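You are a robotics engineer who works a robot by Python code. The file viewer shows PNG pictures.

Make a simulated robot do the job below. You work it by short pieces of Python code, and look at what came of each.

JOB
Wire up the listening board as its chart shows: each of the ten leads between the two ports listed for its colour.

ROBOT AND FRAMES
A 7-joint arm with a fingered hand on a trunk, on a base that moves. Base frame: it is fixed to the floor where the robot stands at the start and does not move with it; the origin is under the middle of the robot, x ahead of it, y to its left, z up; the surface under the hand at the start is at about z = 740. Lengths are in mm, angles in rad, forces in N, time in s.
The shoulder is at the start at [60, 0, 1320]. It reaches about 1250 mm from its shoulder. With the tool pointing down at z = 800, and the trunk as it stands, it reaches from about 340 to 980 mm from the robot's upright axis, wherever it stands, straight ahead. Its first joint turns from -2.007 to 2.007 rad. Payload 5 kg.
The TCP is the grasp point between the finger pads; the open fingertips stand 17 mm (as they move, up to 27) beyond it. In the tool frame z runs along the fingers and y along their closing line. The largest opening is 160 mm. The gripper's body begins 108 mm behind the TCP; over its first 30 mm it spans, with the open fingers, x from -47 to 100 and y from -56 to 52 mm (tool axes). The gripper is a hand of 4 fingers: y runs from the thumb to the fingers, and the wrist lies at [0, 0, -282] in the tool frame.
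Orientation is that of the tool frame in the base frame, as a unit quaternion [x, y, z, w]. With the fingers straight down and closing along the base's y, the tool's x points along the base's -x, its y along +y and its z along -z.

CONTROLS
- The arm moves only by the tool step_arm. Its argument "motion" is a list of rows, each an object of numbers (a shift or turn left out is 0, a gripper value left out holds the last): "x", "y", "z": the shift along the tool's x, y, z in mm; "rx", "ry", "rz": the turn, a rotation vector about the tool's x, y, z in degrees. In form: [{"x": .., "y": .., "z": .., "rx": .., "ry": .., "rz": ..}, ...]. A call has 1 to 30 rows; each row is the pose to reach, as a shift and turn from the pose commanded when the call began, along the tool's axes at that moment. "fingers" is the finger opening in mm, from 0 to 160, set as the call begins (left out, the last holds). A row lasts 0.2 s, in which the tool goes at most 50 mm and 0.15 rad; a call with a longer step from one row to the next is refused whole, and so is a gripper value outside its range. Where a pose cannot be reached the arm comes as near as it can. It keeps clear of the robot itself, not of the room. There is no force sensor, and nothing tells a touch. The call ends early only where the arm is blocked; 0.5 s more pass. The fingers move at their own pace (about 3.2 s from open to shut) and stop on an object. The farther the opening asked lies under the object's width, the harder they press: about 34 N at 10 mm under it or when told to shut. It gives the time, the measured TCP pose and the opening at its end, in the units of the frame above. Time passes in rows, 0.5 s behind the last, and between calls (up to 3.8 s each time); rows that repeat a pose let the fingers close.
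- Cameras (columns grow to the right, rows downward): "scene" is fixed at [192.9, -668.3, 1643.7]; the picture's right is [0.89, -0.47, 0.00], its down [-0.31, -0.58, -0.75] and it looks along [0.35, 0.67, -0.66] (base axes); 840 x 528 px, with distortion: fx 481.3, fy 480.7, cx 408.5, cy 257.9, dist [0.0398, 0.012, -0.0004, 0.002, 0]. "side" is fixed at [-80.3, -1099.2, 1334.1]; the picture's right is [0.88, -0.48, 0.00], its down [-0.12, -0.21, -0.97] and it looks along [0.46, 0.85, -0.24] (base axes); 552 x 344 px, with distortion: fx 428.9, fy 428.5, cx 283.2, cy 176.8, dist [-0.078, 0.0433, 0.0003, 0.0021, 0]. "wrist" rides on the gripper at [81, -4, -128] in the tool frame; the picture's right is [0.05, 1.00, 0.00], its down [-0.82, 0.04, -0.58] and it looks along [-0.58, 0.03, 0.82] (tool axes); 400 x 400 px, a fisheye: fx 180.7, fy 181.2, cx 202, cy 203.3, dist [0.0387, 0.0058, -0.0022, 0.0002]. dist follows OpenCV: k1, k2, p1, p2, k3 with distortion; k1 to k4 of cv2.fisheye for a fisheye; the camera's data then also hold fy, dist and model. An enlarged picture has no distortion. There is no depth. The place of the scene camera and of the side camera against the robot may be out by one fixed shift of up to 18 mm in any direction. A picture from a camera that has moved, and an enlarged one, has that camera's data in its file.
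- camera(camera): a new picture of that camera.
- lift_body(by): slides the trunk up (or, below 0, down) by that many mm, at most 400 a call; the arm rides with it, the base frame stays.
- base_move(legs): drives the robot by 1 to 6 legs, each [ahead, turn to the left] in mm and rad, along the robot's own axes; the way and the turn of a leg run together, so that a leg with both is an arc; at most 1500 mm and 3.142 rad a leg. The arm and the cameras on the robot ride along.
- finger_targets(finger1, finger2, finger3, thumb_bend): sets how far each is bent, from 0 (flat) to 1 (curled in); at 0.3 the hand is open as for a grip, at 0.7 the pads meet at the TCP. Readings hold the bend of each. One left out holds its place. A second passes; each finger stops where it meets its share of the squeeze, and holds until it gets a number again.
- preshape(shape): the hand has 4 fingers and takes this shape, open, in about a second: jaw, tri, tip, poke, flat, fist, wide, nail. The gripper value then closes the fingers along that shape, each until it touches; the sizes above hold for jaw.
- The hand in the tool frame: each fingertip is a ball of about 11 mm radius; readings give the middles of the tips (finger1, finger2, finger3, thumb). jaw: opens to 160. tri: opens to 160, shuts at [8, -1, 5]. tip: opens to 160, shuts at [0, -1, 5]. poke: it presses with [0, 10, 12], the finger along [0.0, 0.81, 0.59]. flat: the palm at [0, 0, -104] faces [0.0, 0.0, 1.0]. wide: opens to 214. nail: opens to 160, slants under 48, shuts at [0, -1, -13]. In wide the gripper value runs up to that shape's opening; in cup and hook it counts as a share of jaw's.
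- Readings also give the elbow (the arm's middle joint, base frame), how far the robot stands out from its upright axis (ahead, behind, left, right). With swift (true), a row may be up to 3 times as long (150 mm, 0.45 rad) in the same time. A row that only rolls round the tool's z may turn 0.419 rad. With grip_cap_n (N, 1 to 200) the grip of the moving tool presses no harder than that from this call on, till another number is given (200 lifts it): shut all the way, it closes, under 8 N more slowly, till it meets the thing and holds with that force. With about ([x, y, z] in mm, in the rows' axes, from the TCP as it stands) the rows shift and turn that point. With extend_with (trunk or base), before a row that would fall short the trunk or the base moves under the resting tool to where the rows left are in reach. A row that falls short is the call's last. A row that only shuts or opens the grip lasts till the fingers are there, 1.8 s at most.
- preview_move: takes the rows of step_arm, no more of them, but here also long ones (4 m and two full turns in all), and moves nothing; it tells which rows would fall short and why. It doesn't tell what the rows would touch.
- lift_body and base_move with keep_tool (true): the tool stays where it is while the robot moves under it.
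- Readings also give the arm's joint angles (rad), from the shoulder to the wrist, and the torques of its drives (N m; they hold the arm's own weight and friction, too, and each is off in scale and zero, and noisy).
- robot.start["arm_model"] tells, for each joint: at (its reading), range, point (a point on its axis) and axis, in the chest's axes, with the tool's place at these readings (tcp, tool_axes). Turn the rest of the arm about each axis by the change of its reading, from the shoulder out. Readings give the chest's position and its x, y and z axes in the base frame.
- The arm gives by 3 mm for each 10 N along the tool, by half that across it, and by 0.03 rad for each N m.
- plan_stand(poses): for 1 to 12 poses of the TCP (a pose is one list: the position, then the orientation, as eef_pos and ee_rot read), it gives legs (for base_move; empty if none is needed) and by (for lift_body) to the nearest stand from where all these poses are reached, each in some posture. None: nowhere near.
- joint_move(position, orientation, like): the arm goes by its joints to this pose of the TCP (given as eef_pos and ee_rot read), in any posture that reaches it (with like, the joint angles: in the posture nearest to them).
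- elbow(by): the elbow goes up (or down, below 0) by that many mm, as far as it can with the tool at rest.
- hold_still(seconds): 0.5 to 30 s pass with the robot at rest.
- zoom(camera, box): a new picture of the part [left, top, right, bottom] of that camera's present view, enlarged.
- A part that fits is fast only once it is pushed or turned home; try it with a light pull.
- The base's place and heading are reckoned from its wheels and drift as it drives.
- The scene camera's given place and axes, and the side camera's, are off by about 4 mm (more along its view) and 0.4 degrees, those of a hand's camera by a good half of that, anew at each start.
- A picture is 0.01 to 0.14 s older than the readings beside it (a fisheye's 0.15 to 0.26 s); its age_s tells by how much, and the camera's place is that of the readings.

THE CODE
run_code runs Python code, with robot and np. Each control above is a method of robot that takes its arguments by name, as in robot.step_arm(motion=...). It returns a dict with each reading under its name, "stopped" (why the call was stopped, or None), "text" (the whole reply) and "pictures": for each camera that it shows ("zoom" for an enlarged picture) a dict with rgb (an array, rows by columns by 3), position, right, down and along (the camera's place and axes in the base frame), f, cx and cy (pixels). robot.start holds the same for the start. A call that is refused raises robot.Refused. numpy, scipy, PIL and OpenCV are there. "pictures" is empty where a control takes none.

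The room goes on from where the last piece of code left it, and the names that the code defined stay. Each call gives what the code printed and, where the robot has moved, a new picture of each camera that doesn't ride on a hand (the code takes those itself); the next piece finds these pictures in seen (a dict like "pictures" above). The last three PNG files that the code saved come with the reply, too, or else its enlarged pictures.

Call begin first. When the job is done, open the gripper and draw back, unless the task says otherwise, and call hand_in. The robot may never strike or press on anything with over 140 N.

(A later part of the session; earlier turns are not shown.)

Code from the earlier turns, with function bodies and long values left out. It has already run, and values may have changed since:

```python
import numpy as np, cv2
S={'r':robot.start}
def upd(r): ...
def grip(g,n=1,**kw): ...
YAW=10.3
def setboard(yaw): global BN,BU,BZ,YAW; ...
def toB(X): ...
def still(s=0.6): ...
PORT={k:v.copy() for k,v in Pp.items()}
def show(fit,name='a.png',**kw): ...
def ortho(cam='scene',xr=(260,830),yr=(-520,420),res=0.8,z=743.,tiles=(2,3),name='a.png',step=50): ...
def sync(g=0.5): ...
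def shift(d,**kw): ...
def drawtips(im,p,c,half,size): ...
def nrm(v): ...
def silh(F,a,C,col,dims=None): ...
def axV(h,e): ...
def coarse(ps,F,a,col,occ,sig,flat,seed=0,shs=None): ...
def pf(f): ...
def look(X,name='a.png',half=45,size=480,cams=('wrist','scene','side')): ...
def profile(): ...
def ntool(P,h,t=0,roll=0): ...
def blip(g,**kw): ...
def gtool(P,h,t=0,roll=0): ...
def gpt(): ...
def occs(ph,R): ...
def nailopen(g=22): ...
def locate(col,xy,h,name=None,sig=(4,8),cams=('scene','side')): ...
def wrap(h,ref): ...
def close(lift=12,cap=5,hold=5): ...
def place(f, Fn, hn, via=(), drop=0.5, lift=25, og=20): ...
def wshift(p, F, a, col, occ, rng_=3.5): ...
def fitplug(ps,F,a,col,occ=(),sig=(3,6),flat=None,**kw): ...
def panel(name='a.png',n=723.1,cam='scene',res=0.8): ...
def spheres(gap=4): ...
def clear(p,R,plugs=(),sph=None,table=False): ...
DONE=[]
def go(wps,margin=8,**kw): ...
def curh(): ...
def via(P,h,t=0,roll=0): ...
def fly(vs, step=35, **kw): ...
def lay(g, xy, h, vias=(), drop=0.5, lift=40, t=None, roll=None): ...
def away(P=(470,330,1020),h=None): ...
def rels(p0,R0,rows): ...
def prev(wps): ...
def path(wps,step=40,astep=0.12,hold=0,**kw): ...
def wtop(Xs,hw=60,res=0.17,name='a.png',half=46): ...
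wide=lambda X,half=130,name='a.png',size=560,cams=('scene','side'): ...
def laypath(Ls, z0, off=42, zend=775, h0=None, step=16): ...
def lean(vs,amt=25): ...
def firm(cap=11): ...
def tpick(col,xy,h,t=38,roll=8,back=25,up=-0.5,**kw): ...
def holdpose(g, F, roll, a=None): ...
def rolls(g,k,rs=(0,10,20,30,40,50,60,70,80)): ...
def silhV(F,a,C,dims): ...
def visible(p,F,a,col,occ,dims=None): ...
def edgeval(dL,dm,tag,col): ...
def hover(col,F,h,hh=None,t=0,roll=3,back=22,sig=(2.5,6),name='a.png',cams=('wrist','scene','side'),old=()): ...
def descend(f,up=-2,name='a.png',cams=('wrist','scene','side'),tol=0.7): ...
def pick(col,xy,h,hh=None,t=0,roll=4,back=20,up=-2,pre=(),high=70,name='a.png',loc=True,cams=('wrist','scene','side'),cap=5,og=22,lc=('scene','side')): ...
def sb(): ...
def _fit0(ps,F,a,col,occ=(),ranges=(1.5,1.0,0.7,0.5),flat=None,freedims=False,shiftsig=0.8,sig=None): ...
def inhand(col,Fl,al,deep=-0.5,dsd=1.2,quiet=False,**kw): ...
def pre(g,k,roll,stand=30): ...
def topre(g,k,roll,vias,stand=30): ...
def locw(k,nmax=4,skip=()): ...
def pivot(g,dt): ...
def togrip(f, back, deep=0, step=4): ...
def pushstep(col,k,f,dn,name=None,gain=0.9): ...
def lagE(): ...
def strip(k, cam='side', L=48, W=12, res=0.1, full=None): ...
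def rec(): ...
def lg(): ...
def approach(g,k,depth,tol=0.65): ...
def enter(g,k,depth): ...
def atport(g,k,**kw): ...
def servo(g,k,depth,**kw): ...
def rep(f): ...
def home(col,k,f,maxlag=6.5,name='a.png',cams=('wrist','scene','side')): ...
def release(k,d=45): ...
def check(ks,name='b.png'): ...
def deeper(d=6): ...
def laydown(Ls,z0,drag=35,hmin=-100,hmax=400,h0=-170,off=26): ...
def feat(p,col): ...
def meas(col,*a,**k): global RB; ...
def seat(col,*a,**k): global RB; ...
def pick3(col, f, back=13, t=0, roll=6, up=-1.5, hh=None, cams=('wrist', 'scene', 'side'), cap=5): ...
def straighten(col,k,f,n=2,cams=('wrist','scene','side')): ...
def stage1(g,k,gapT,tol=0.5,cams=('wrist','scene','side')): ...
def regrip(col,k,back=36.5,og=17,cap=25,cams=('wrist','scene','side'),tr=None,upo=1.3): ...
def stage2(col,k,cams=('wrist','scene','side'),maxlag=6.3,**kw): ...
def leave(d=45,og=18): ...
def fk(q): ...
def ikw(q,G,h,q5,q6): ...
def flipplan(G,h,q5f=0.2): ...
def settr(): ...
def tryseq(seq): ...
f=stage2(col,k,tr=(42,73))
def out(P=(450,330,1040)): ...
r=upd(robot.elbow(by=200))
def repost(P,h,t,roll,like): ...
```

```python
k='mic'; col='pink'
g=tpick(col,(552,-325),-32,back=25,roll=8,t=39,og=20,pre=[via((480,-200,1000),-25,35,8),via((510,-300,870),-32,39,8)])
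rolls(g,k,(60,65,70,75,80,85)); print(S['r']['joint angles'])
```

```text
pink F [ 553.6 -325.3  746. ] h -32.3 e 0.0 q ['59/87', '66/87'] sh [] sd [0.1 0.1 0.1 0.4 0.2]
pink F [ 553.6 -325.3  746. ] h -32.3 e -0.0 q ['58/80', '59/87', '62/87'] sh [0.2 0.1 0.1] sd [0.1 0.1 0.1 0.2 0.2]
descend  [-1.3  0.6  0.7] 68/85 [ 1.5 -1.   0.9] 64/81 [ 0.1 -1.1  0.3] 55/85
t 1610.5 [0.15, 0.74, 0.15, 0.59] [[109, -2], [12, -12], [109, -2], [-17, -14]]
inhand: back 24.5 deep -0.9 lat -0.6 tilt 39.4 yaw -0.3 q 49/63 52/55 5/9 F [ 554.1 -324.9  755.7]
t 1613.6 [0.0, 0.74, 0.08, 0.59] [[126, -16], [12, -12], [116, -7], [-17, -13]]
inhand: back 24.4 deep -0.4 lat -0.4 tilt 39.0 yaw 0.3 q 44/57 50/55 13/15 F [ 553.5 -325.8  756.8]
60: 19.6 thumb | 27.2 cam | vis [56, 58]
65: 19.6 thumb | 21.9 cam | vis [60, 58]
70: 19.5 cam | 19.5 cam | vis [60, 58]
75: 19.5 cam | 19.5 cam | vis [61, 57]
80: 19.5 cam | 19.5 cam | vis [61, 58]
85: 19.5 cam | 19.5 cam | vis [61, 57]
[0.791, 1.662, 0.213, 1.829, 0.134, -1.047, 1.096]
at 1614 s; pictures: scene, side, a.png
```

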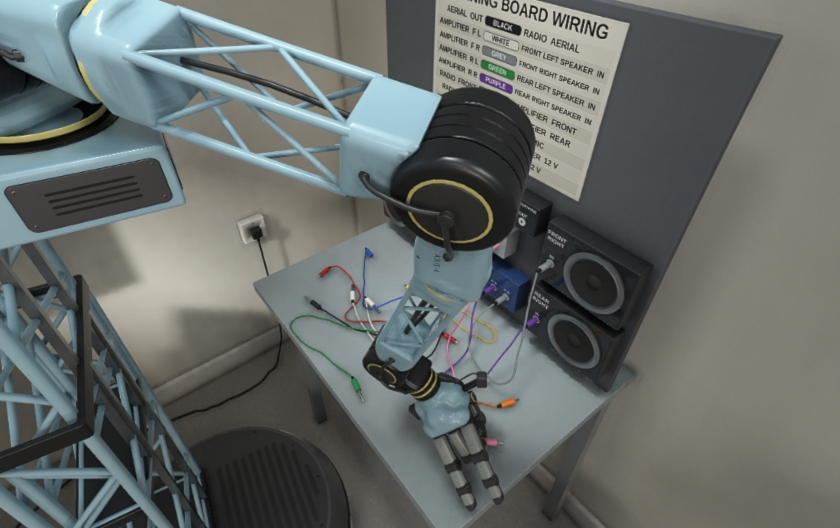

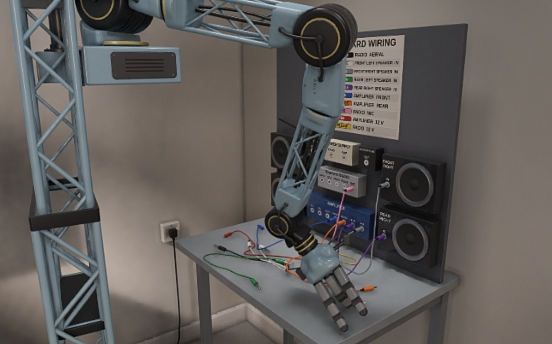

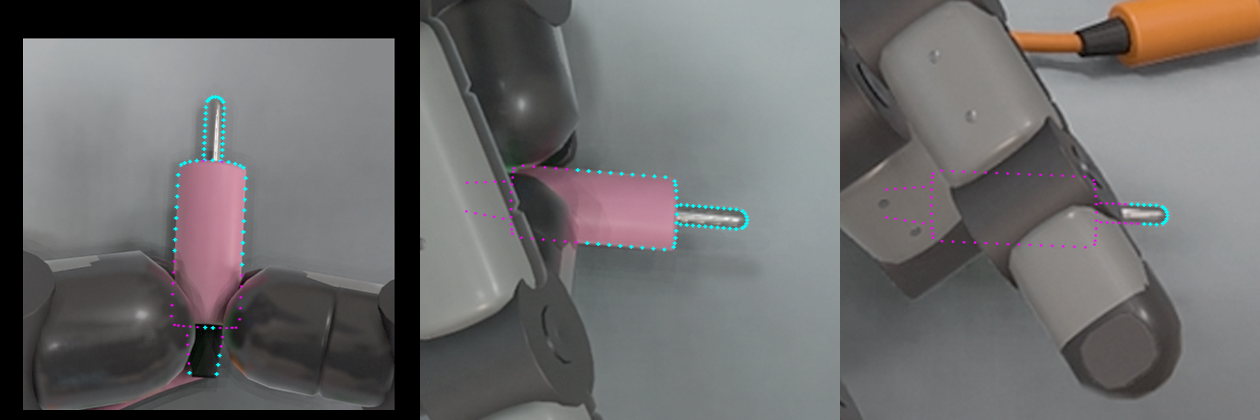

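```python
T=g['tilt']
topre(g,k,72,[via((532,-305,800),-20,T,20),via((540,-265,885),YAW,T,65),via((570,-190,1000),YAW,T,72),via((600,-130,1062),YAW,T,72)],stand=22)
print(S['r']['elbow'],S['r']['joint angles'])
g=atport(g,k,sig=(1.5,6))
```

```text
[555.0, -2.3, 1581.4] [0.019, 1.316, 0.19, 2.079, 0.744, -1.632, 0.234]
tip [-21.5  -1.3  -0.1] front [-35.5  -1.5  -0.1] dir u 1.0 z 0.2 | back 24.3 deep 0.2 lat -0.4 tilt 38.1 yaw -0.1 q 45/54 51/58 50/59 ['mic', 0.01]
at 1624 s; pictures: scene, side, a.png
```

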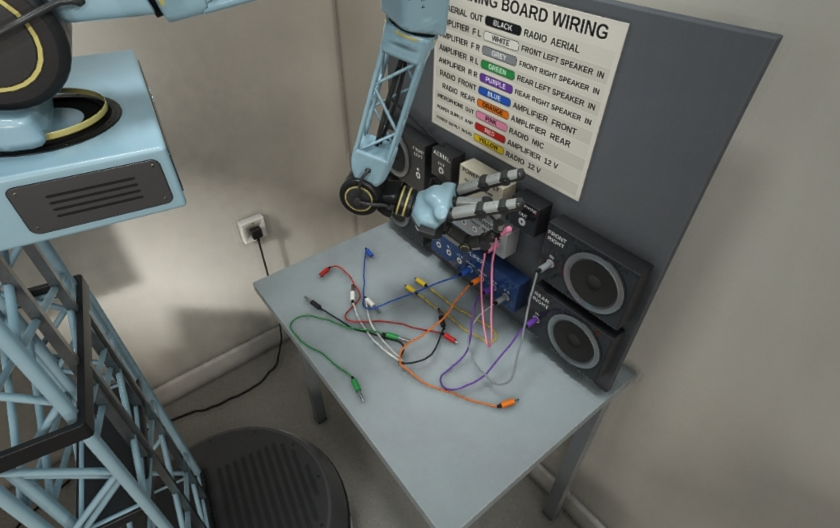

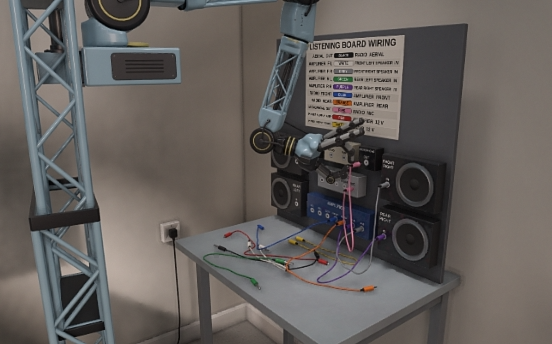

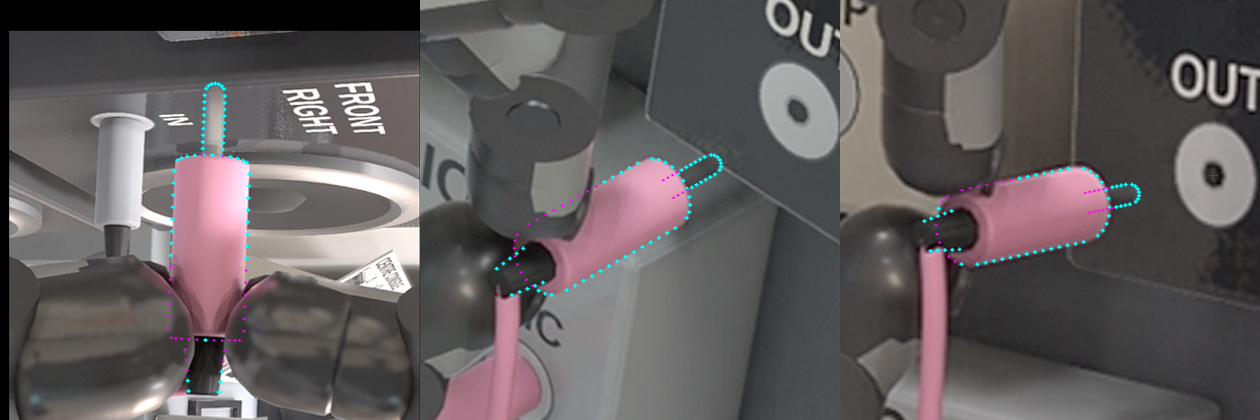

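```python
f=stage1(g,k,5.5); assert -f['Fb'][0]<8.2
f=stage2(col,k)
```

```text
tip [-5.8 -1.7  1.3] front [-19.8  -1.6   1.4] dir u -0.3 z -0.5 | back 24.7 deep -1.6 lat -0.4 tilt 38.4 yaw -0.1 q 51/54 49/62 44/60 ['psA', 0.0]
tip [-1.5 -0.8  1. ] front [-15.5  -0.9   1. ] dir u 0.2 z 0.1 | back 24.7 deep -1.3 lat -0.4 tilt 38.0 yaw -0.2 q 54/55 54/59 48/60 ['psA', 0.0]
tip [-2.5 -0.3  1. ] front [-16.5  -0.3   0.9] dir u -0.0 z 0.1 | back 24.9 deep -1.9 lat -0.4 tilt 38.1 yaw -0.2 q 52/55 54/61 55/62 ['psA', 0.01]
tip [-2.5 -0.3  1. ] front [-16.5  -0.3   1. ] dir u 0.0 z 0.2 | back 24.9 deep -1.9 lat -0.4 tilt 38.0 yaw -0.2 q 53/56 53/63 51/62 ['psA', 0.01]
tip [-1.3  1.  -0.5] front [-15.3   0.9  -0.5] dir u 0.4 z 0.2 | back 24.7 deep -1.2 lat -0.4 tilt 37.8 yaw -0.2 q 52/58 53/58 41/58 ['psA', 0.0]
Traceback (most recent call last):
  File "code185", line 1, in <module>
    f=stage1(g,k,5.5); assert -f['Fb'][0]<8.2
  File "code162", line 3, in stage1
    g=approach(g,k,d0,tol=tol if lp<20 else 0.7)
  File "code110", line 7, in approach
    else: show(g,'a.png',size=420,extra=[PORT[k]]); raise RuntimeError('not centred')
                                                    ^^^^^^^^^^^^^^^^^^^^^^^^^^^^^^^^^
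RuntimeError: not centred
at 1631 s; pictures: scene, side, a.png
```

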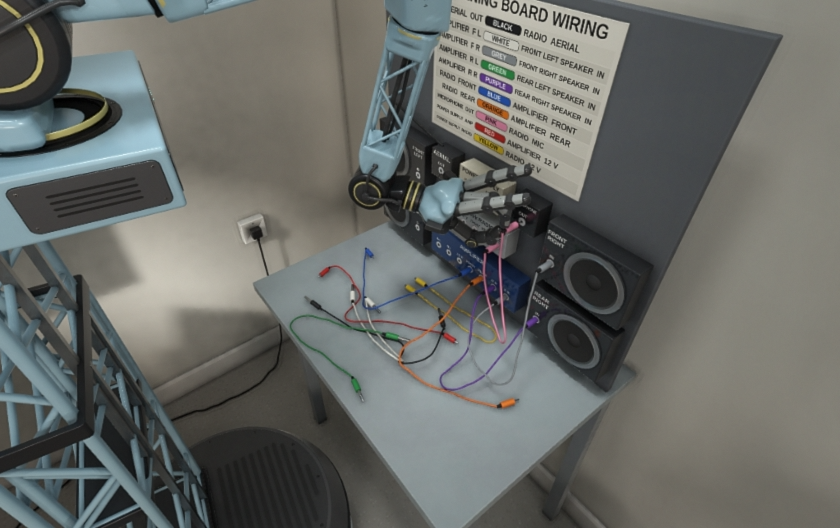

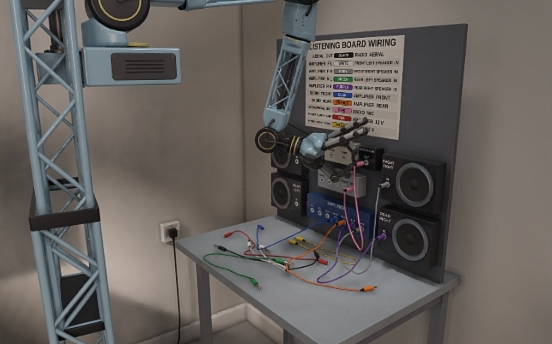

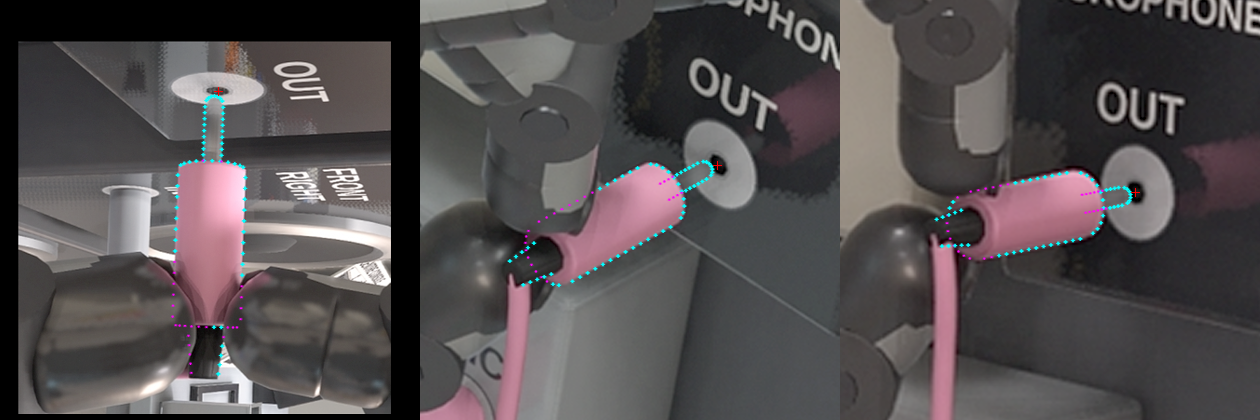

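```python
def approach(g,k,depth,tol=0.65,first=True):
    if first: servo(g,k,-4,gain=0.8); g=atport(g,k,name=None)
    for tr in range(4):
        for i in range(3):
            if np.hypot(*g['tb'][1:])<tol+0.15*i and g['tb'][0]>-4.6: break
            servo(g,k,-2.2,gain=0.55,step=3,rot=(i==0 and tr==0)); g=atport(g,k,name=None)
        S['l0']=lg(); S['T0']=np.array(S['r']['joint torques'])
        servo(g,k,2.2,gain=0.5,rot=False,step=1.5); g=atport(g,k,name=None)
        if g['tb'][0]>0.9 and np.hypot(*g['tb'][1:])<1.3:
            servo(g,k,depth,gain=0.0,rot=False,step=2.5); print('lag',lg()-S['l0']); return atport(g,k)
        servo(g,k,-3.2,gain=0.5,rot=False,step=3); g=atport(g,k,name=None)
    show(g,'a.png',size=420,extra=[PORT[k]]); raise RuntimeError('no entry')
g=atport(S['g'],k,name=None)
f=stage1(g,k,5.5); assert -f['Fb'][0]<8.2
f=stage2(col,k)
```

```text
tip [-1.3  0.9 -0.5] front [-15.3   0.9  -0.5] dir u 0.2 z 0.1 | back 24.7 deep -1.1 lat -0.4 tilt 37.9 yaw -0.2 q 52/59 51/57 43/58 ['psA', 0.0]
tip [-4.6  0.  -0. ] front [-18.6   0.1   0.1] dir u -0.1 z -0.3 | back 24.7 deep -1.5 lat -0.4 tilt 38.2 yaw -0.2 q 51/54 51/60 35/60 ['psA', 0.0]
tip [-0.6  0.4 -0.6] front [-14.6   0.4  -0.6] dir u 0.3 z -0.2 | back 24.7 deep -1.2 lat -0.4 tilt 37.9 yaw -0.3 q 53/56 50/56 43/58 ['psA', 0.0]
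tip [-3.1 -0.8 -0.5] front [-17.1  -0.9  -0.4] dir u 0.1 z -0.3 | back 24.9 deep -2.0 lat -0.4 tilt 38.0 yaw -0.2 q 46/53 49/63 45/61 ['psA', 0.01]
tip [-1.8  0.4 -1. ] front [-15.8   0.4  -1. ] dir u 0.3 z -0.2 | back 24.7 deep -1.2 lat -0.4 tilt 37.9 yaw -0.2 q 48/56 52/61 40/61 ['psA', 0.01]
tip [1.9 0.5 0. ] front [-12.1   0.5   0.1] dir u 0.3 z -0.2 | back 24.7 deep -1.2 lat -0.4 tilt 37.9 yaw -0.2 q 44/49 40/48 35/51 ['psA', 0.0]
lag [-0.3  0.5  1.7]
tip [ 4.1  0.3 -0. ] front [-9.9  0.2  0.2] dir u 0.5 z -0.9 | back 24.6 deep -1.1 lat -0.4 tilt 37.9 yaw -0.9 q 40/43 40/46 38/47 ['psA', 0.0]
seat: gap0 9.2 front [-9.5  0.2 -0.1] dir 0.9 -0.7 45/48 39/45 28/46 grip [-34.5   1.6   1.2]
seat: gap0 6.5 front [-6.7  0.3 -0.1] dir 0.5 -1.0 39/43 40/43 30/47 grip [-32.    3.    1.5]
   back 25.3 lag [-1.5  1.4  1.9] dT [-1.  -0.8  1.3 -3.2 -0.6 -0.4  0.1]
seat: gap0 6.5 front [-5.9  0.1  0.3] dir 0.7 -1.6 40/43 37/41 37/46 grip [-31.1   2.3   2. ]
   back 25.2 lag [-1.9  0.3  2.2] dT [-1.2 -3.5  1.  -3.2 -0.8 -0.9  0. ]
seat: gap0 6.0 front [-6.1 -0.3  0.1] dir 1.2 0.6 57/62 45/48 44/54 grip [-29.9   1.2   2.6]
seat: gap0 5.5 front [-5.9 -0.2 -0.1] dir 0.9 0.7 54/61 45/48 46/54 grip [-43.4   1.2  -0.6]
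seat: gap0 5.5 front [-6.  -0.2 -0. ] dir 1.5 0.7 51/64 44/50 47/54 grip [-41.6   1.1   1.4]
seat: gap0 6.0 front [-6.  -0.2  0. ] dir 1.3 0.7 50/63 41/48 46/54 grip [-43.    1.    0.2]
seat: gap0 6.0 front [-6.  -0.5 -0.1] dir 2.4 1.4 40/45 47/49 45/52 grip [-43.    1.    0.1]
   back 37.0 lag [ 0. -0.  0.] dT [-0.5 -0.2  0.  -0.8  0.1 -0.2 -0. ]
seat: gap0 5.0 front [-5.6 -0.2 -0.3] dir 2.5 1.4 38/45 48/54 37/54 grip [-42.7   3.6   0.9]
seat: gap0 5.8 front [-6.  -0.5 -0.1] dir 2.1 1.2 37/44 51/55 46/54 grip [-43.2   5.1   2.1]
seat: gap0 5.0 front [-5.7 -0.3 -0.3] dir 2.3 1.3 29/38 50/55 40/54 grip [-40.1   6.2   2.9]
   back 34.4 lag [-0.4  1.5  0.5] dT [-1.   0.2 -0.2 -1.3  0.1 -0.2  0. ]
seat: gap0 6.5 front [-6.2 -0.6  0.1] dir 2.4 1.4 31/39 49/55 37/54 grip [-38.2   7.7   3.1]
   back 31.9 lag [-1.1  1.8 -0.2] dT [-0.5  0.5  0.2 -1.2  0.   0.2  0. ]
seat: gap0 6.2 front [-6.  -0.5 -0.1] dir 2.2 1.3 29/36 50/55 47/54 grip [-33.7   8.1   4.6]
   back 27.7 lag [-0.1  1.1  1.1] dT [-0.7  0.7  0.1 -1.8  0.2 -0.1  0. ]
at 1661 s; pictures: scene, side, a.png, b.png
```

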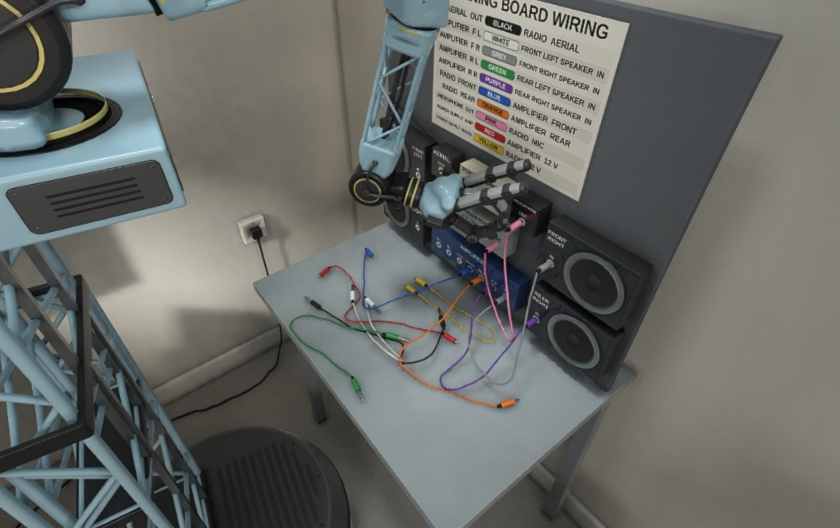

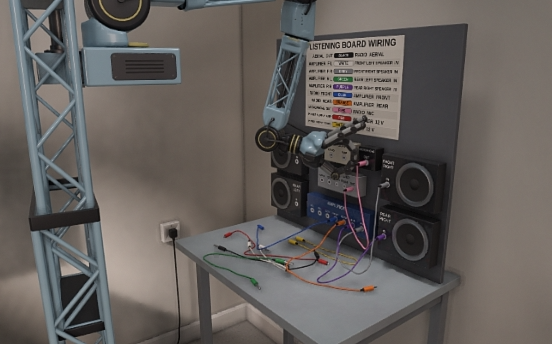

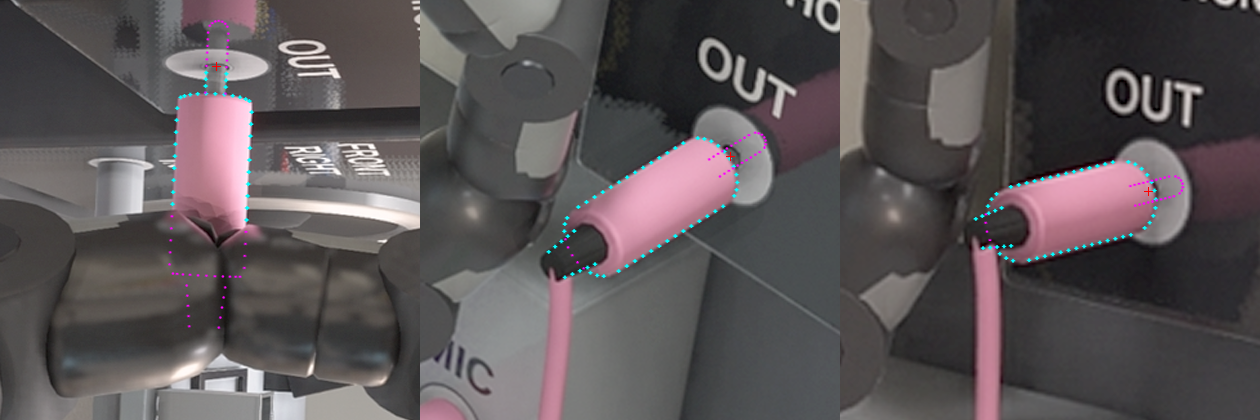

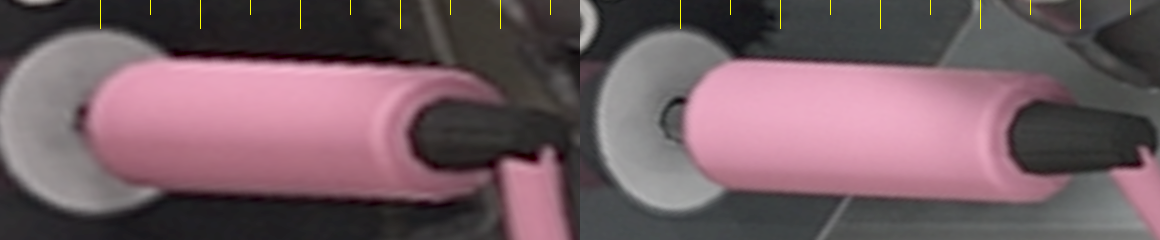

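```python
regrip.__defaults__=(36.0,17,25,('wrist','scene','side'),None,-0.3)
def offax(f):
    G=PORT[k]+BN*f['G'][0]+BU*f['G'][1]+BZ*f['G'][2]; d=G-f['F']; return np.linalg.norm(d-f['a']*(d@f['a']))
def straighten(col,k,f,n=2,cams=('wrist','scene','side')):
    for i in range(n):
        b0=f['Fb'][0]-f['G'][0]; e=toB(f['F']-f['a']*b0-PORT[k])
        if np.hypot(*e[1:])<1.2: break
        shift(-0.7*(BU*e[1]+BZ*e[2]),step=2); still(); f=seat(col,k,name=None,cams=cams)
        if offax(f)>4.8: show(f,'a.png',size=420); raise RuntimeError('tail not held')
    return f
f=regrip(col,k); print(offax(f))
```

```text
seat: gap0 6.2 front [-6.2 -0.5  0. ] dir 2.6 1.2 49/54 49/55 36/54 grip [-34.1   8.2   4.7]
seat: gap0 6.5 front [-6.2 -0.6 -0.1] dir 2.2 1.2 51/64 46/50 48/54 grip [-41.6   0.2   0.1]
seat: gap0 5.8 front [-6.  -0.5 -0.1] dir 1.8 1.2 52/64 41/46 49/54 grip [-42.4  -1.3  -0.2]
seat: gap0 5.2 front [-5.5 -0.2 -0.4] dir 2.9 1.5 36/42 43/44 29/44 grip [-42.6  -0.2  -0.6]
   back 37.1 lag [0.3 0.4 1.6] dT [ 0.7 -1.6  1.1 -1.3  0.1 -0.3  0.1]
2.107687971470586
at 1670 s; pictures: scene, side, a.png
```

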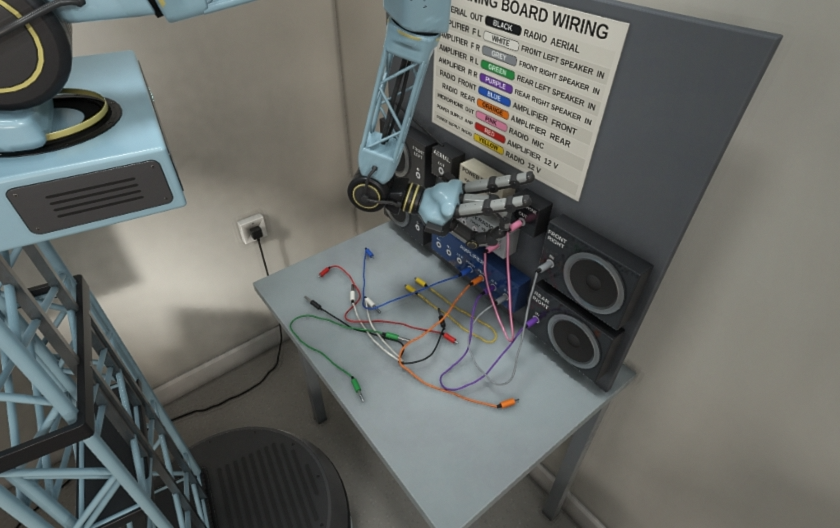

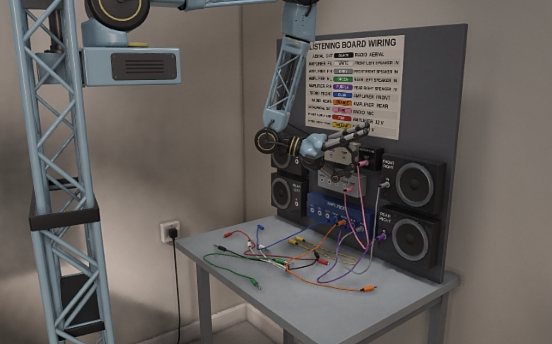

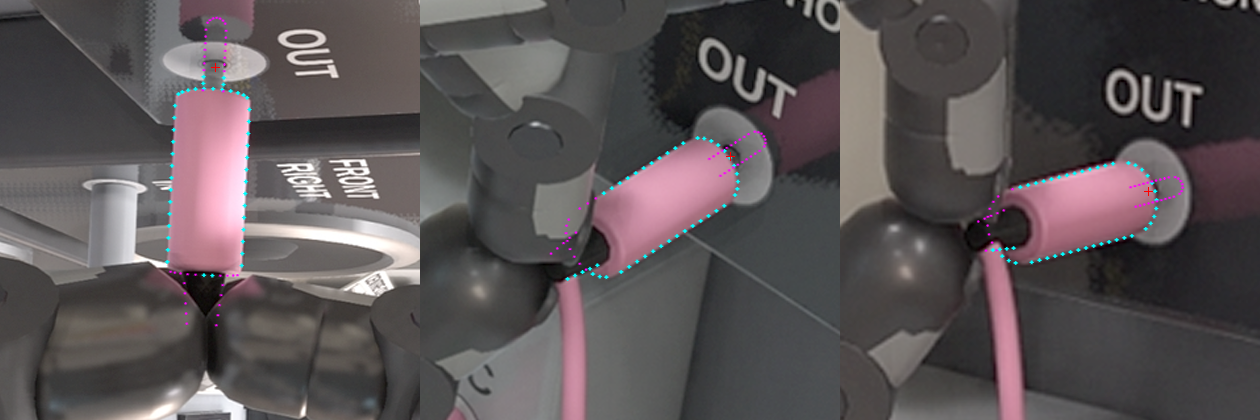

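```python
f=straighten(col,k,f); f=home(col,k,f,maxlag=6.3)
```

```text
seat: gap0 4.8 front [-5.3  0.1 -0.1] dir 2.0 -0.7 37/43 42/44 28/44 grip [-42.3   0.5   1.1]
seat: gap0 4.8 front [-5.1  0.2 -0.2] dir 0.4 0.7 35/39 45/45 40/44 grip [-42.3   2.3   0.3]
   back 37.2 lag [-1.9  1.5  0.9] dT [-0.9 -3.9  1.2 -3.7 -1.4 -0.5  0.1]
seat: gap0 4.2 front [-4.5  0.1 -0.2] dir 0.5 1.1 31/36 44/45 37/44 grip [-41.7   2.2   0.1]
   back 37.2 lag [-4.7  1.   1. ] dT [-1.1 -4.2  1.9 -4.3 -1.9 -0.4  0.1]
seat: gap0 2.8 front [-3.2  0.3 -0.2] dir 0.4 0.9 32/36 42/42 35/42 grip [-40.    1.3  -0.2]
   back 36.7 lag [-5.2 -0.2  0.1] dT [-1.8 -6.3  2.  -5.6 -2.8 -0.8  0.1]
seat: gap0 1.0 front [ 0.3 -0.2  0.1] dir -0.3 1.1 25/28 28/29 19/33 grip [-37.2   0.3  -0.3]
   back 37.5 lag [-3.9 -0.3 -0.2] dT [-1.5 -4.7  2.2 -5.6 -2.1 -0.4  0. ]
seat: gap0 1.0 front [ 0.4 -0.1  0. ] dir -0.2 1.3 22/26 28/29 20/33 grip [-37.2   0.3  -0.5]
   back 37.6 lag [-6.  -0.4 -0.3] dT [-1.4 -5.5  2.1 -6.1 -3.  -0.5  0.2]
seat: gap0 1.0 front [ 0.7  0.1 -0.2] dir 0.4 1.4 22/27 27/28 21/30 grip [-36.9   0.   -0.9]
   back 37.6 lag [-8.1 -0.7 -0.4] dT [-3.2 -7.8  2.5 -9.2 -4.  -0.6  0.1]
at 1679 s; pictures: scene, side, a.png, b.png
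```

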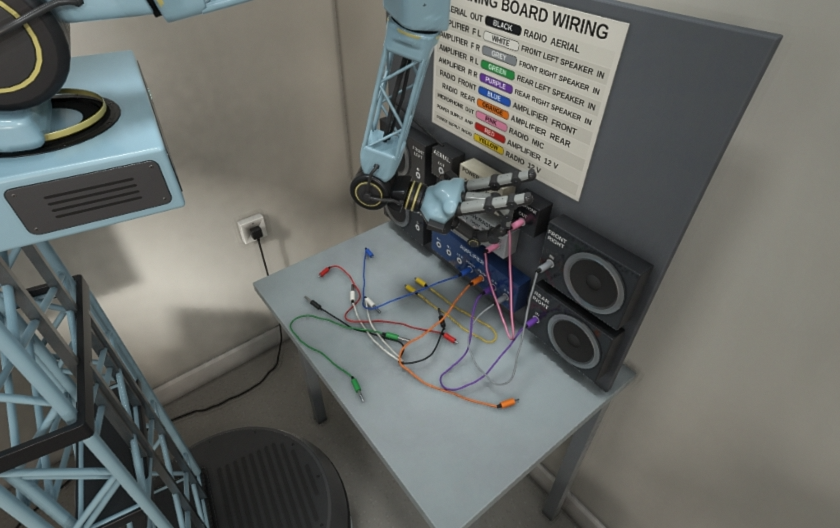

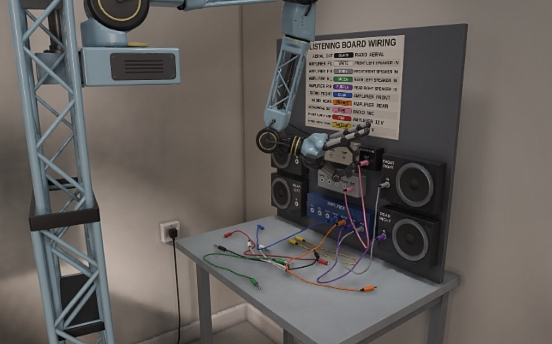

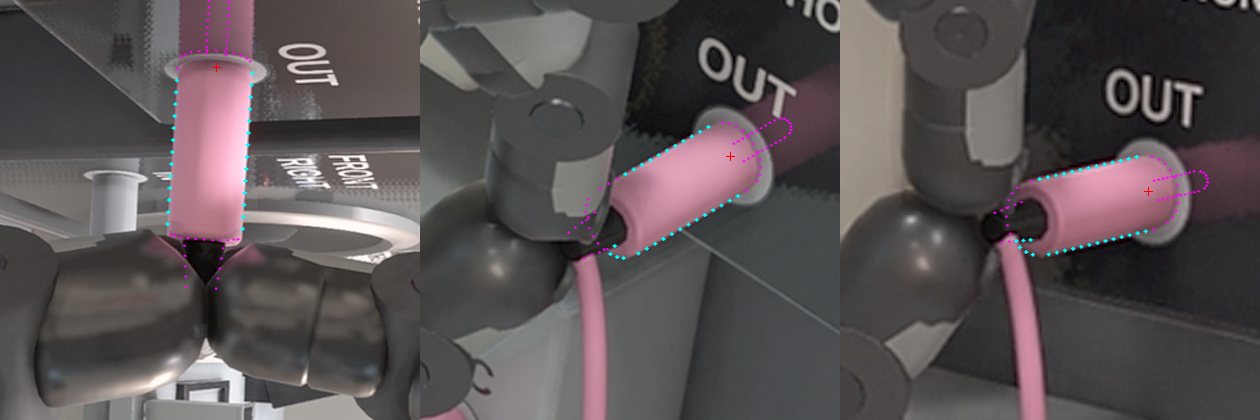

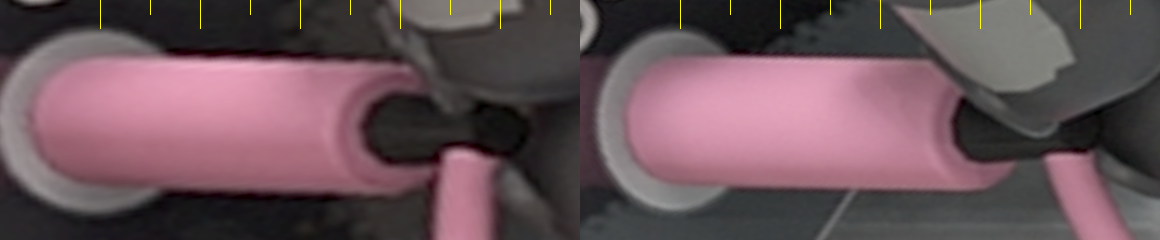

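```python
release(k); p=gpt(); fly([via(p+[-70,30,0],YAW,30,50),via((480,80,1060),0,25,15)],step=30); still(); sync(1); print(S['r']['elbow'],S['r']['joint angles'])
check(DONE[-2:]); k='rR'; col='orange'
g=tpick(col,(645,-263),-5,back=25,roll=7,t=39,pre=[via((500,-200,1000),-5,35,8),via((580,-290,860),-5,39,7)])
rolls(g,k,(60,65,70,75,80,85)); print(S['r']['joint angles'])
```

```text
[518.6, -110.5, 1664.6] [0.295, 1.169, 0.696, 2.503, 0.867, -1.223, 0.728]
orange F [ 644.  -263.7  746. ] h -7.8 e 0.0 q ['62/75', '52/76'] sh [] sd [0.2 0.1 0.1 0.4 0.2]
orange F [ 644.  -263.7  746. ] h -7.8 e -0.0 q ['70/82', '63/75', '53/76'] sh [-1.2  0.1 -0.3] sd [0.2 0.1 0.1 0.2 0.2]
descend  [-0.7 -0.3 -1.7] 74/85 [-0.3 -0.3  0.7] 71/85 [-0.1 -0.   0.7] 71/85
t 1705.0 [0.09, 0.74, 0.1, 0.59] [[116, -8], [11, -10], [116, -8], [-17, -14]]
inhand: back 25.2 deep 0.2 lat -0.6 tilt 39.6 yaw -0.2 q 47/59 28/29 25/26 F [ 643.9 -263.7  756.2]
t 1708.1 [0.0, 0.74, 0.02, 0.59] [[126, -16], [11, -10], [125, -15], [-17, -14]]
inhand: back 25.2 deep 0.2 lat -0.6 tilt 39.6 yaw -0.2 q 48/59 30/31 26/26 F [ 643.9 -263.7  756.2]
60: 4.5 f1 | 4.5 f1 | vis [54, 57]
65: 1.1 f1 | 1.1 f1 | vis [58, 59]
70: 1.1 f1 | 1.1 f1 | vis [59, 59]
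75: 1.1 f1 | 1.1 f1 | vis [59, 59]
80: 1.1 f1 | 1.1 f1 | vis [59, 58]
85: 1.1 f1 | 1.1 f1 | vis [59, 58]
[0.841, 1.667, 0.298, 1.738, -0.147, -0.836, 0.84]
at 1709 s; pictures: scene, side, b.png, a.png
```

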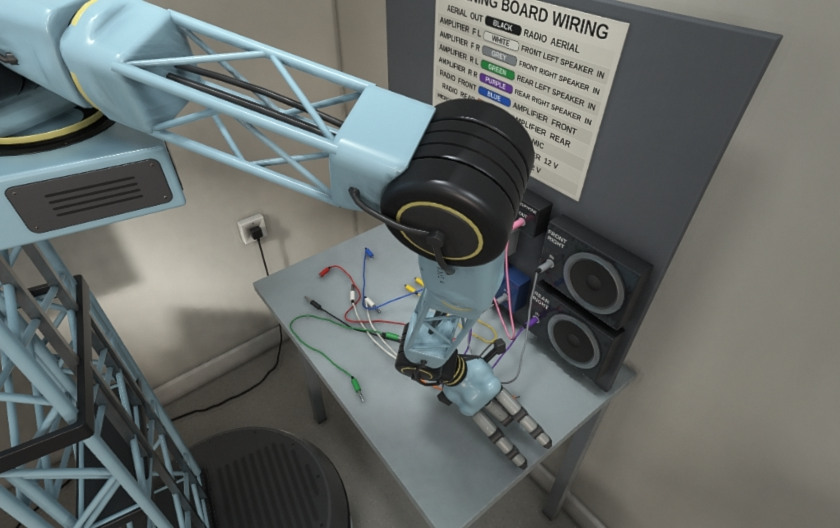

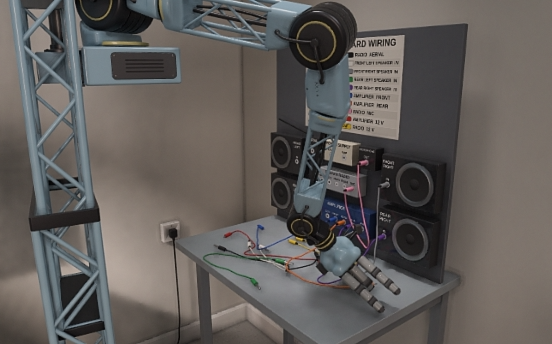

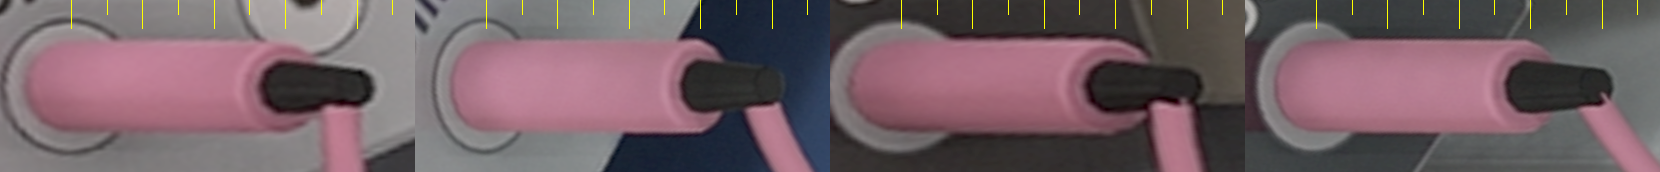

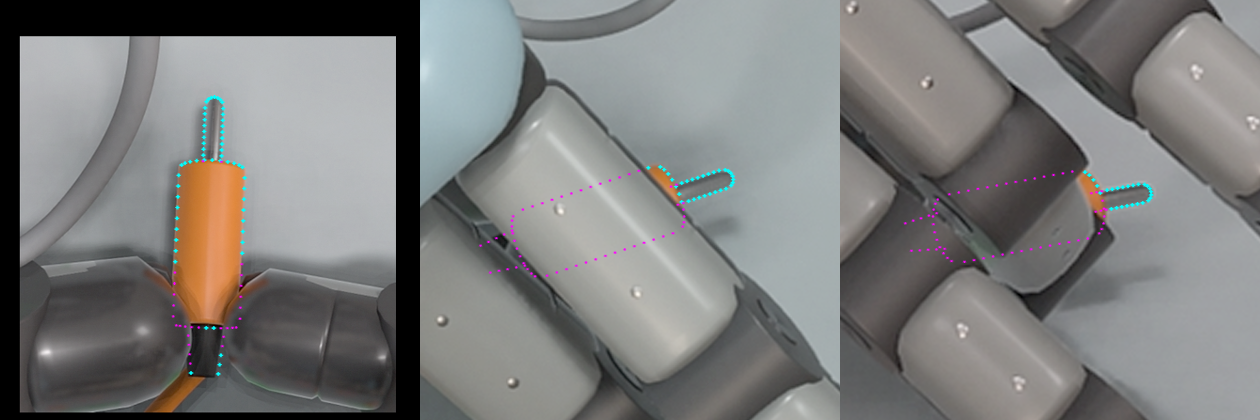

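```python
T=g['tilt']
topre(g,k,72,[via((560,-285,775),-5,T,10),via((510,-260,820),0,T,35),via((500,-190,885),YAW,T,68),via((530,-70,960),YAW,T,72),via((590,-25,966),YAW,T,72)],stand=22)
print(S['r']['elbow'],S['r']['joint angles'])
g=atport(g,k,sig=(1.5,6))
```

```text
[549.2, 113.0, 1484.5] [-0.211, 1.524, 0.159, 1.869, 0.915, -1.609, 0.304]
tip [-23.3   0.7  -3.7] front [-37.3   0.2  -3.5] dir u 2.0 z -0.6 | back 25.7 deep -0.9 lat -0.6 tilt 37.8 yaw -1.2 q 52/59 51/56 35/59 ['rR', 'rF', 'r12', 'psA', 0.03]
at 1717 s; pictures: scene, side, a.png
```

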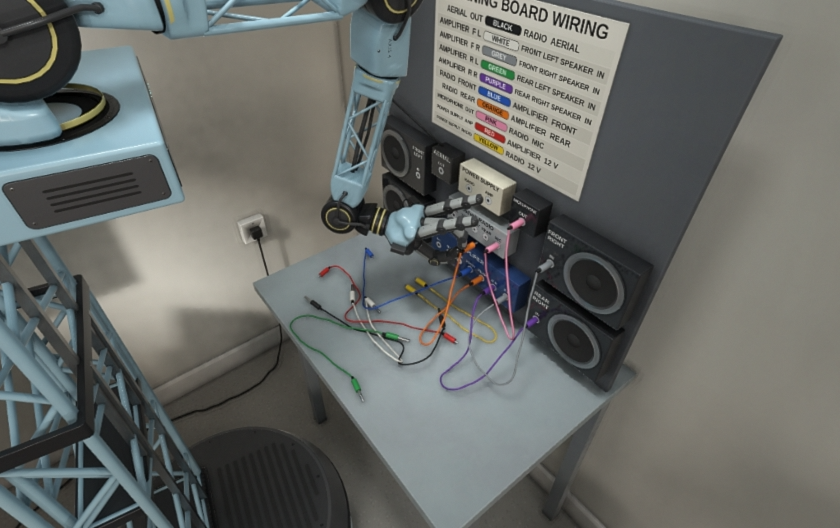

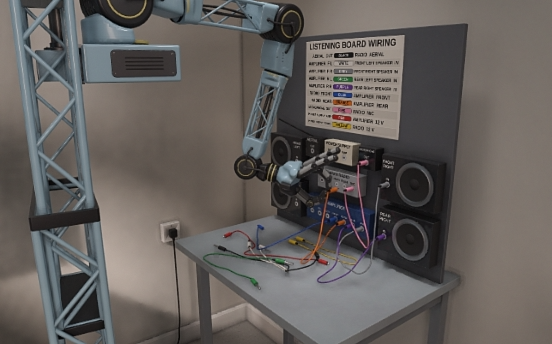

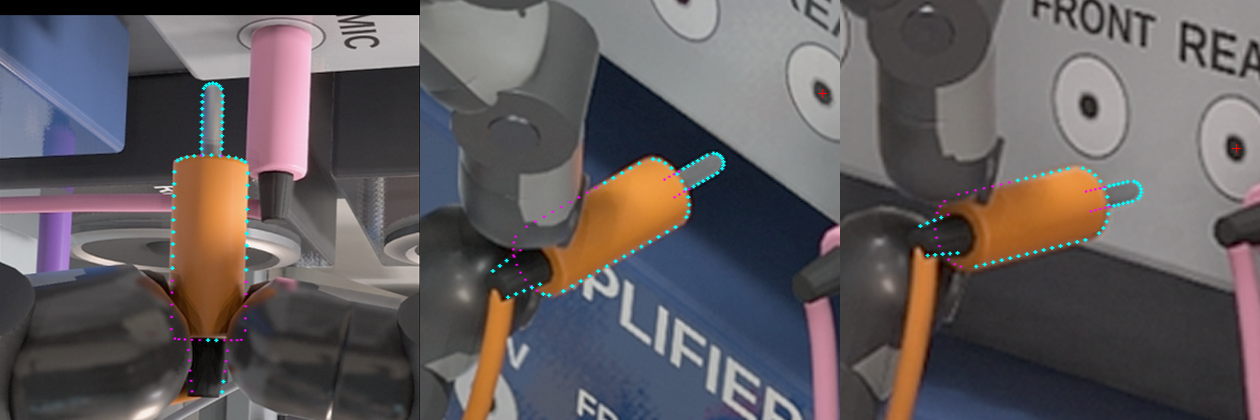

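```python
f=stage1(g,k,5.5); assert -f['Fb'][0]<8.2
f=stage2(col,k)
```

```text
tip [-3.  -0.4  0.8] front [-17.   -0.7   0.8] dir u 1.3 z 0.1 | back 25.8 deep -1.3 lat -0.6 tilt 37.2 yaw -1.4 q 45/56 40/54 45/58 ['rF', 'r12', 'psA', 0.01]
tip [-2.5 -0.1  0.5] front [-16.5  -0.2   0.5] dir u 0.3 z -0.0 | back 25.7 deep -1.3 lat -0.5 tilt 37.2 yaw -1.4 q 49/59 43/55 45/60 ['rF', 'r12', 'psA', 0.02]
tip [ 1.7 -0.6  0. ] front [-12.3  -0.7  -0. ] dir u 0.7 z 0.1 | back 25.7 deep -1.2 lat -0.6 tilt 36.8 yaw -1.5 q 44/47 44/48 22/50 ['rF', 'r12', 'psA', 'rAer', 0.03]
lag [-0.7 -1.1  0.9]
tip [ 3.5  0.3 -0.1] front [-10.5  -0.2   0.1] dir u 1.8 z -0.6 | back 25.6 deep -1.2 lat -0.6 tilt 35.9 yaw -2.5 q 43/48 39/48 37/49 ['rF', 'r12', 'psA', 'rAer', 0.03]
seat: gap0 9.5 front [-9.8  0.1 -0.2] dir 1.9 0.3 44/48 39/43 37/48 grip [-35.7   0.4   0.8]
seat: gap0 7.2 front [-6.8 -0.1 -0.1] dir 2.2 -0.1 36/39 35/38 35/43 grip [-32.6  -0.4   1. ]
   back 25.8 lag [-1.8 -1.1 -0. ] dT [ 0.2 -2.1  0.2 -1.8 -0.4 -0.6  0.1]
seat: gap0 5.8 front [-5.5 -0.1 -0.2] dir 2.2 0.2 37/40 37/40 36/44 grip [-31.4   0.4   0.9]
   back 25.9 lag [-1.  -0.9  0.4] dT [-0.3 -2.2 -0.8 -2.4 -1.1 -0.4  0. ]
seat: gap0 6.0 front [-5.7 -0.6 -0.2] dir 1.2 1.2 53/61 33/43 47/55 grip [-29.9  -0.5   1.1]
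seat: gap0 5.2 front [-5.5 -0.2 -0.3] dir 1.8 1.1 50/63 45/46 48/55 grip [-41.8  -0.9  -1. ]
seat: gap0 5.2 front [-5.5 -0.2 -0.3] dir 1.7 1.1 51/63 46/46 48/55 grip [-41.9  -0.9  -0.9]
seat: gap0 5.2 front [-5.4 -0.  -0.4] dir 1.5 1.2 52/61 39/50 50/55 grip [-41.7   0.5   1.5]
seat: gap0 5.5 front [-5.2 -0.1 -0.2] dir 3.6 -0.2 42/45 39/45 42/45 grip [-41.8   0.1   1.1]
   back 36.6 lag [-0.8 -0.3  0.3] dT [ 1.1 -2.5 -0.4 -2.3 -0.6 -0.3 -0.1]
seat: gap0 5.5 front [-5.3  0.2 -0.2] dir 1.5 0.3 40/40 42/46 39/46 grip [-42.2   2.2   1.2]
seat: gap0 4.8 front [-4.7  0.2 -0.2] dir 1.8 0.1 42/43 43/46 37/48 grip [-41.9   2.8   1.5]
   back 37.2 lag [-3.   0.1 -0.2] dT [ 0.8 -3.8 -0.9 -3.3 -1.4 -0.5 -0. ]
seat: gap0 3.8 front [-3.7  0.1 -0.2] dir 1.4 0.9 38/39 43/46 39/47 grip [-40.7   2.5   0.9]
   back 36.9 lag [-3.6 -0.7 -0.7] dT [ 0.2 -5.7 -1.1 -6.3 -2.6 -0.8  0. ]
seat: gap0 1.8 front [-1.5 -0.  -0.1] dir 1.6 1.0 39/39 44/44 38/47 grip [-38.3   2.1   0.8]
   back 36.9 lag [-3.8 -0.4 -1.2] dT [-0.5 -5.5 -1.4 -5.4 -1.9 -0.6  0. ]
seat: gap0 1.0 front [0.7 0.3 0.1] dir 0.2 1.1 25/27 31/32 27/36 grip [-37.4   3.5   1.3]
   back 38.1 lag [-4.5  0.5 -0.2] dT [ 0.4 -5.  -0.5 -5.8 -2.1 -0.8  0. ]
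seat: gap0 1.0 front [0.7 0.2 0. ] dir 0.2 1.0 25/26 31/31 24/36 grip [-37.7   3.    1.1]
   back 38.4 lag [-6.5  0.3 -0.5] dT [-0.4 -7.5 -0.4 -7.8 -3.3 -0.7  0. ]
at 1746 s; pictures: scene, side, a.png, b.png
```

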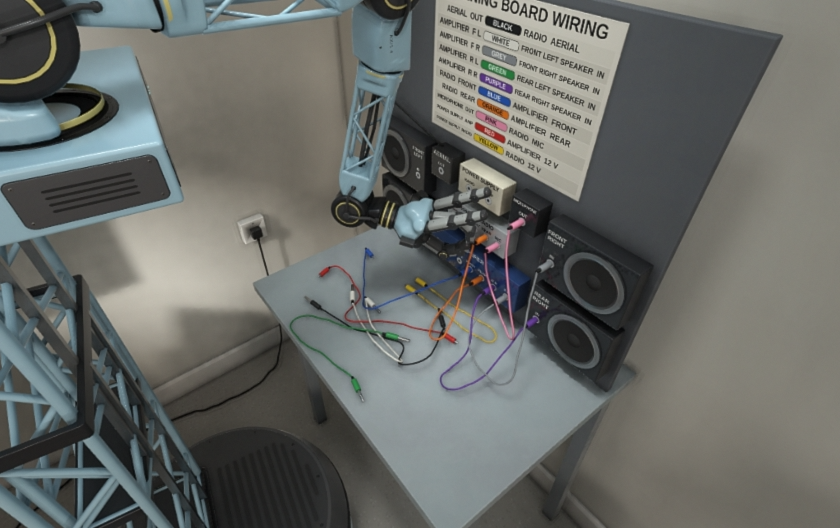

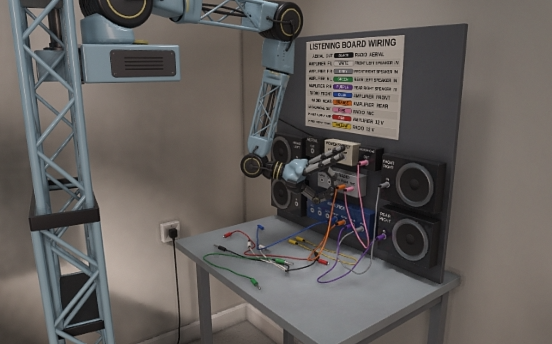

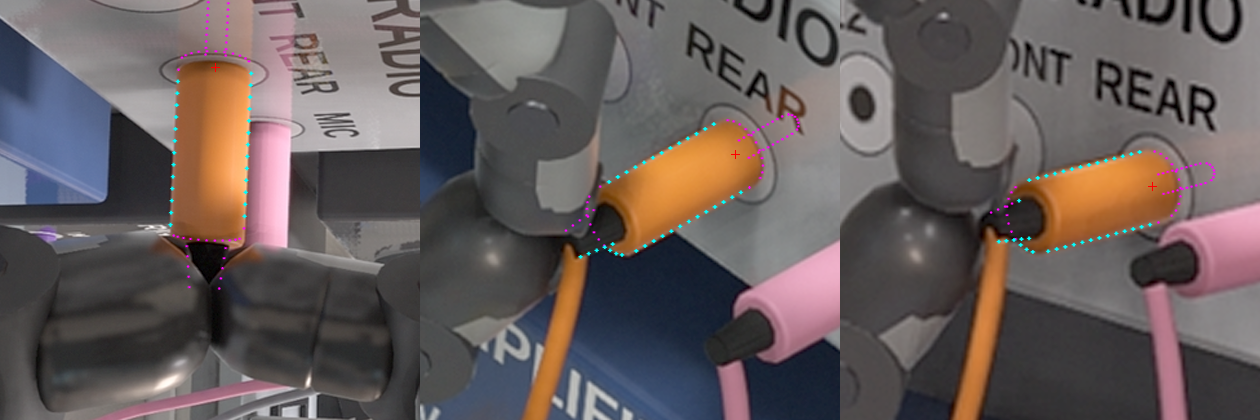

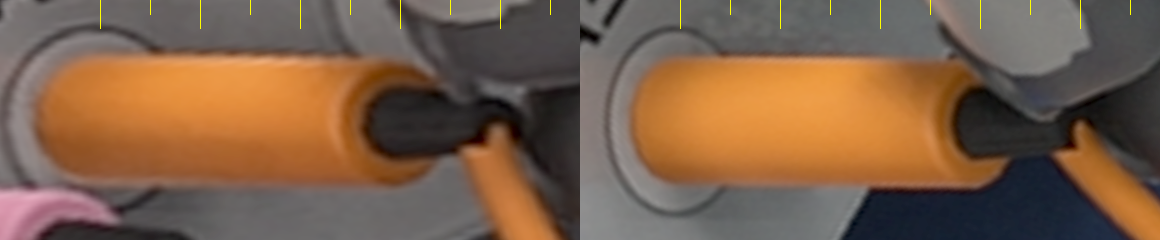

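```python
release(k); p=gpt(); fly([via(p+[-70,30,0],YAW,30,50),via((480,200,1020),20,15,10),via((550,295,830),55,0,4)],step=30); nailopen(18); still(); sync(1); print(S['r']['elbow'],S['r']['joint angles'])
check(DONE[-2:]); wtop([(545,290,744)],hw=80,res=0.28,half=80)
```

```text
[554.9, 92.2, 1521.9] [-0.141, 1.477, 0.482, 1.719, 1.401, -0.538, -0.599]
at 1760 s; pictures: scene, side, b.png, a.png
```

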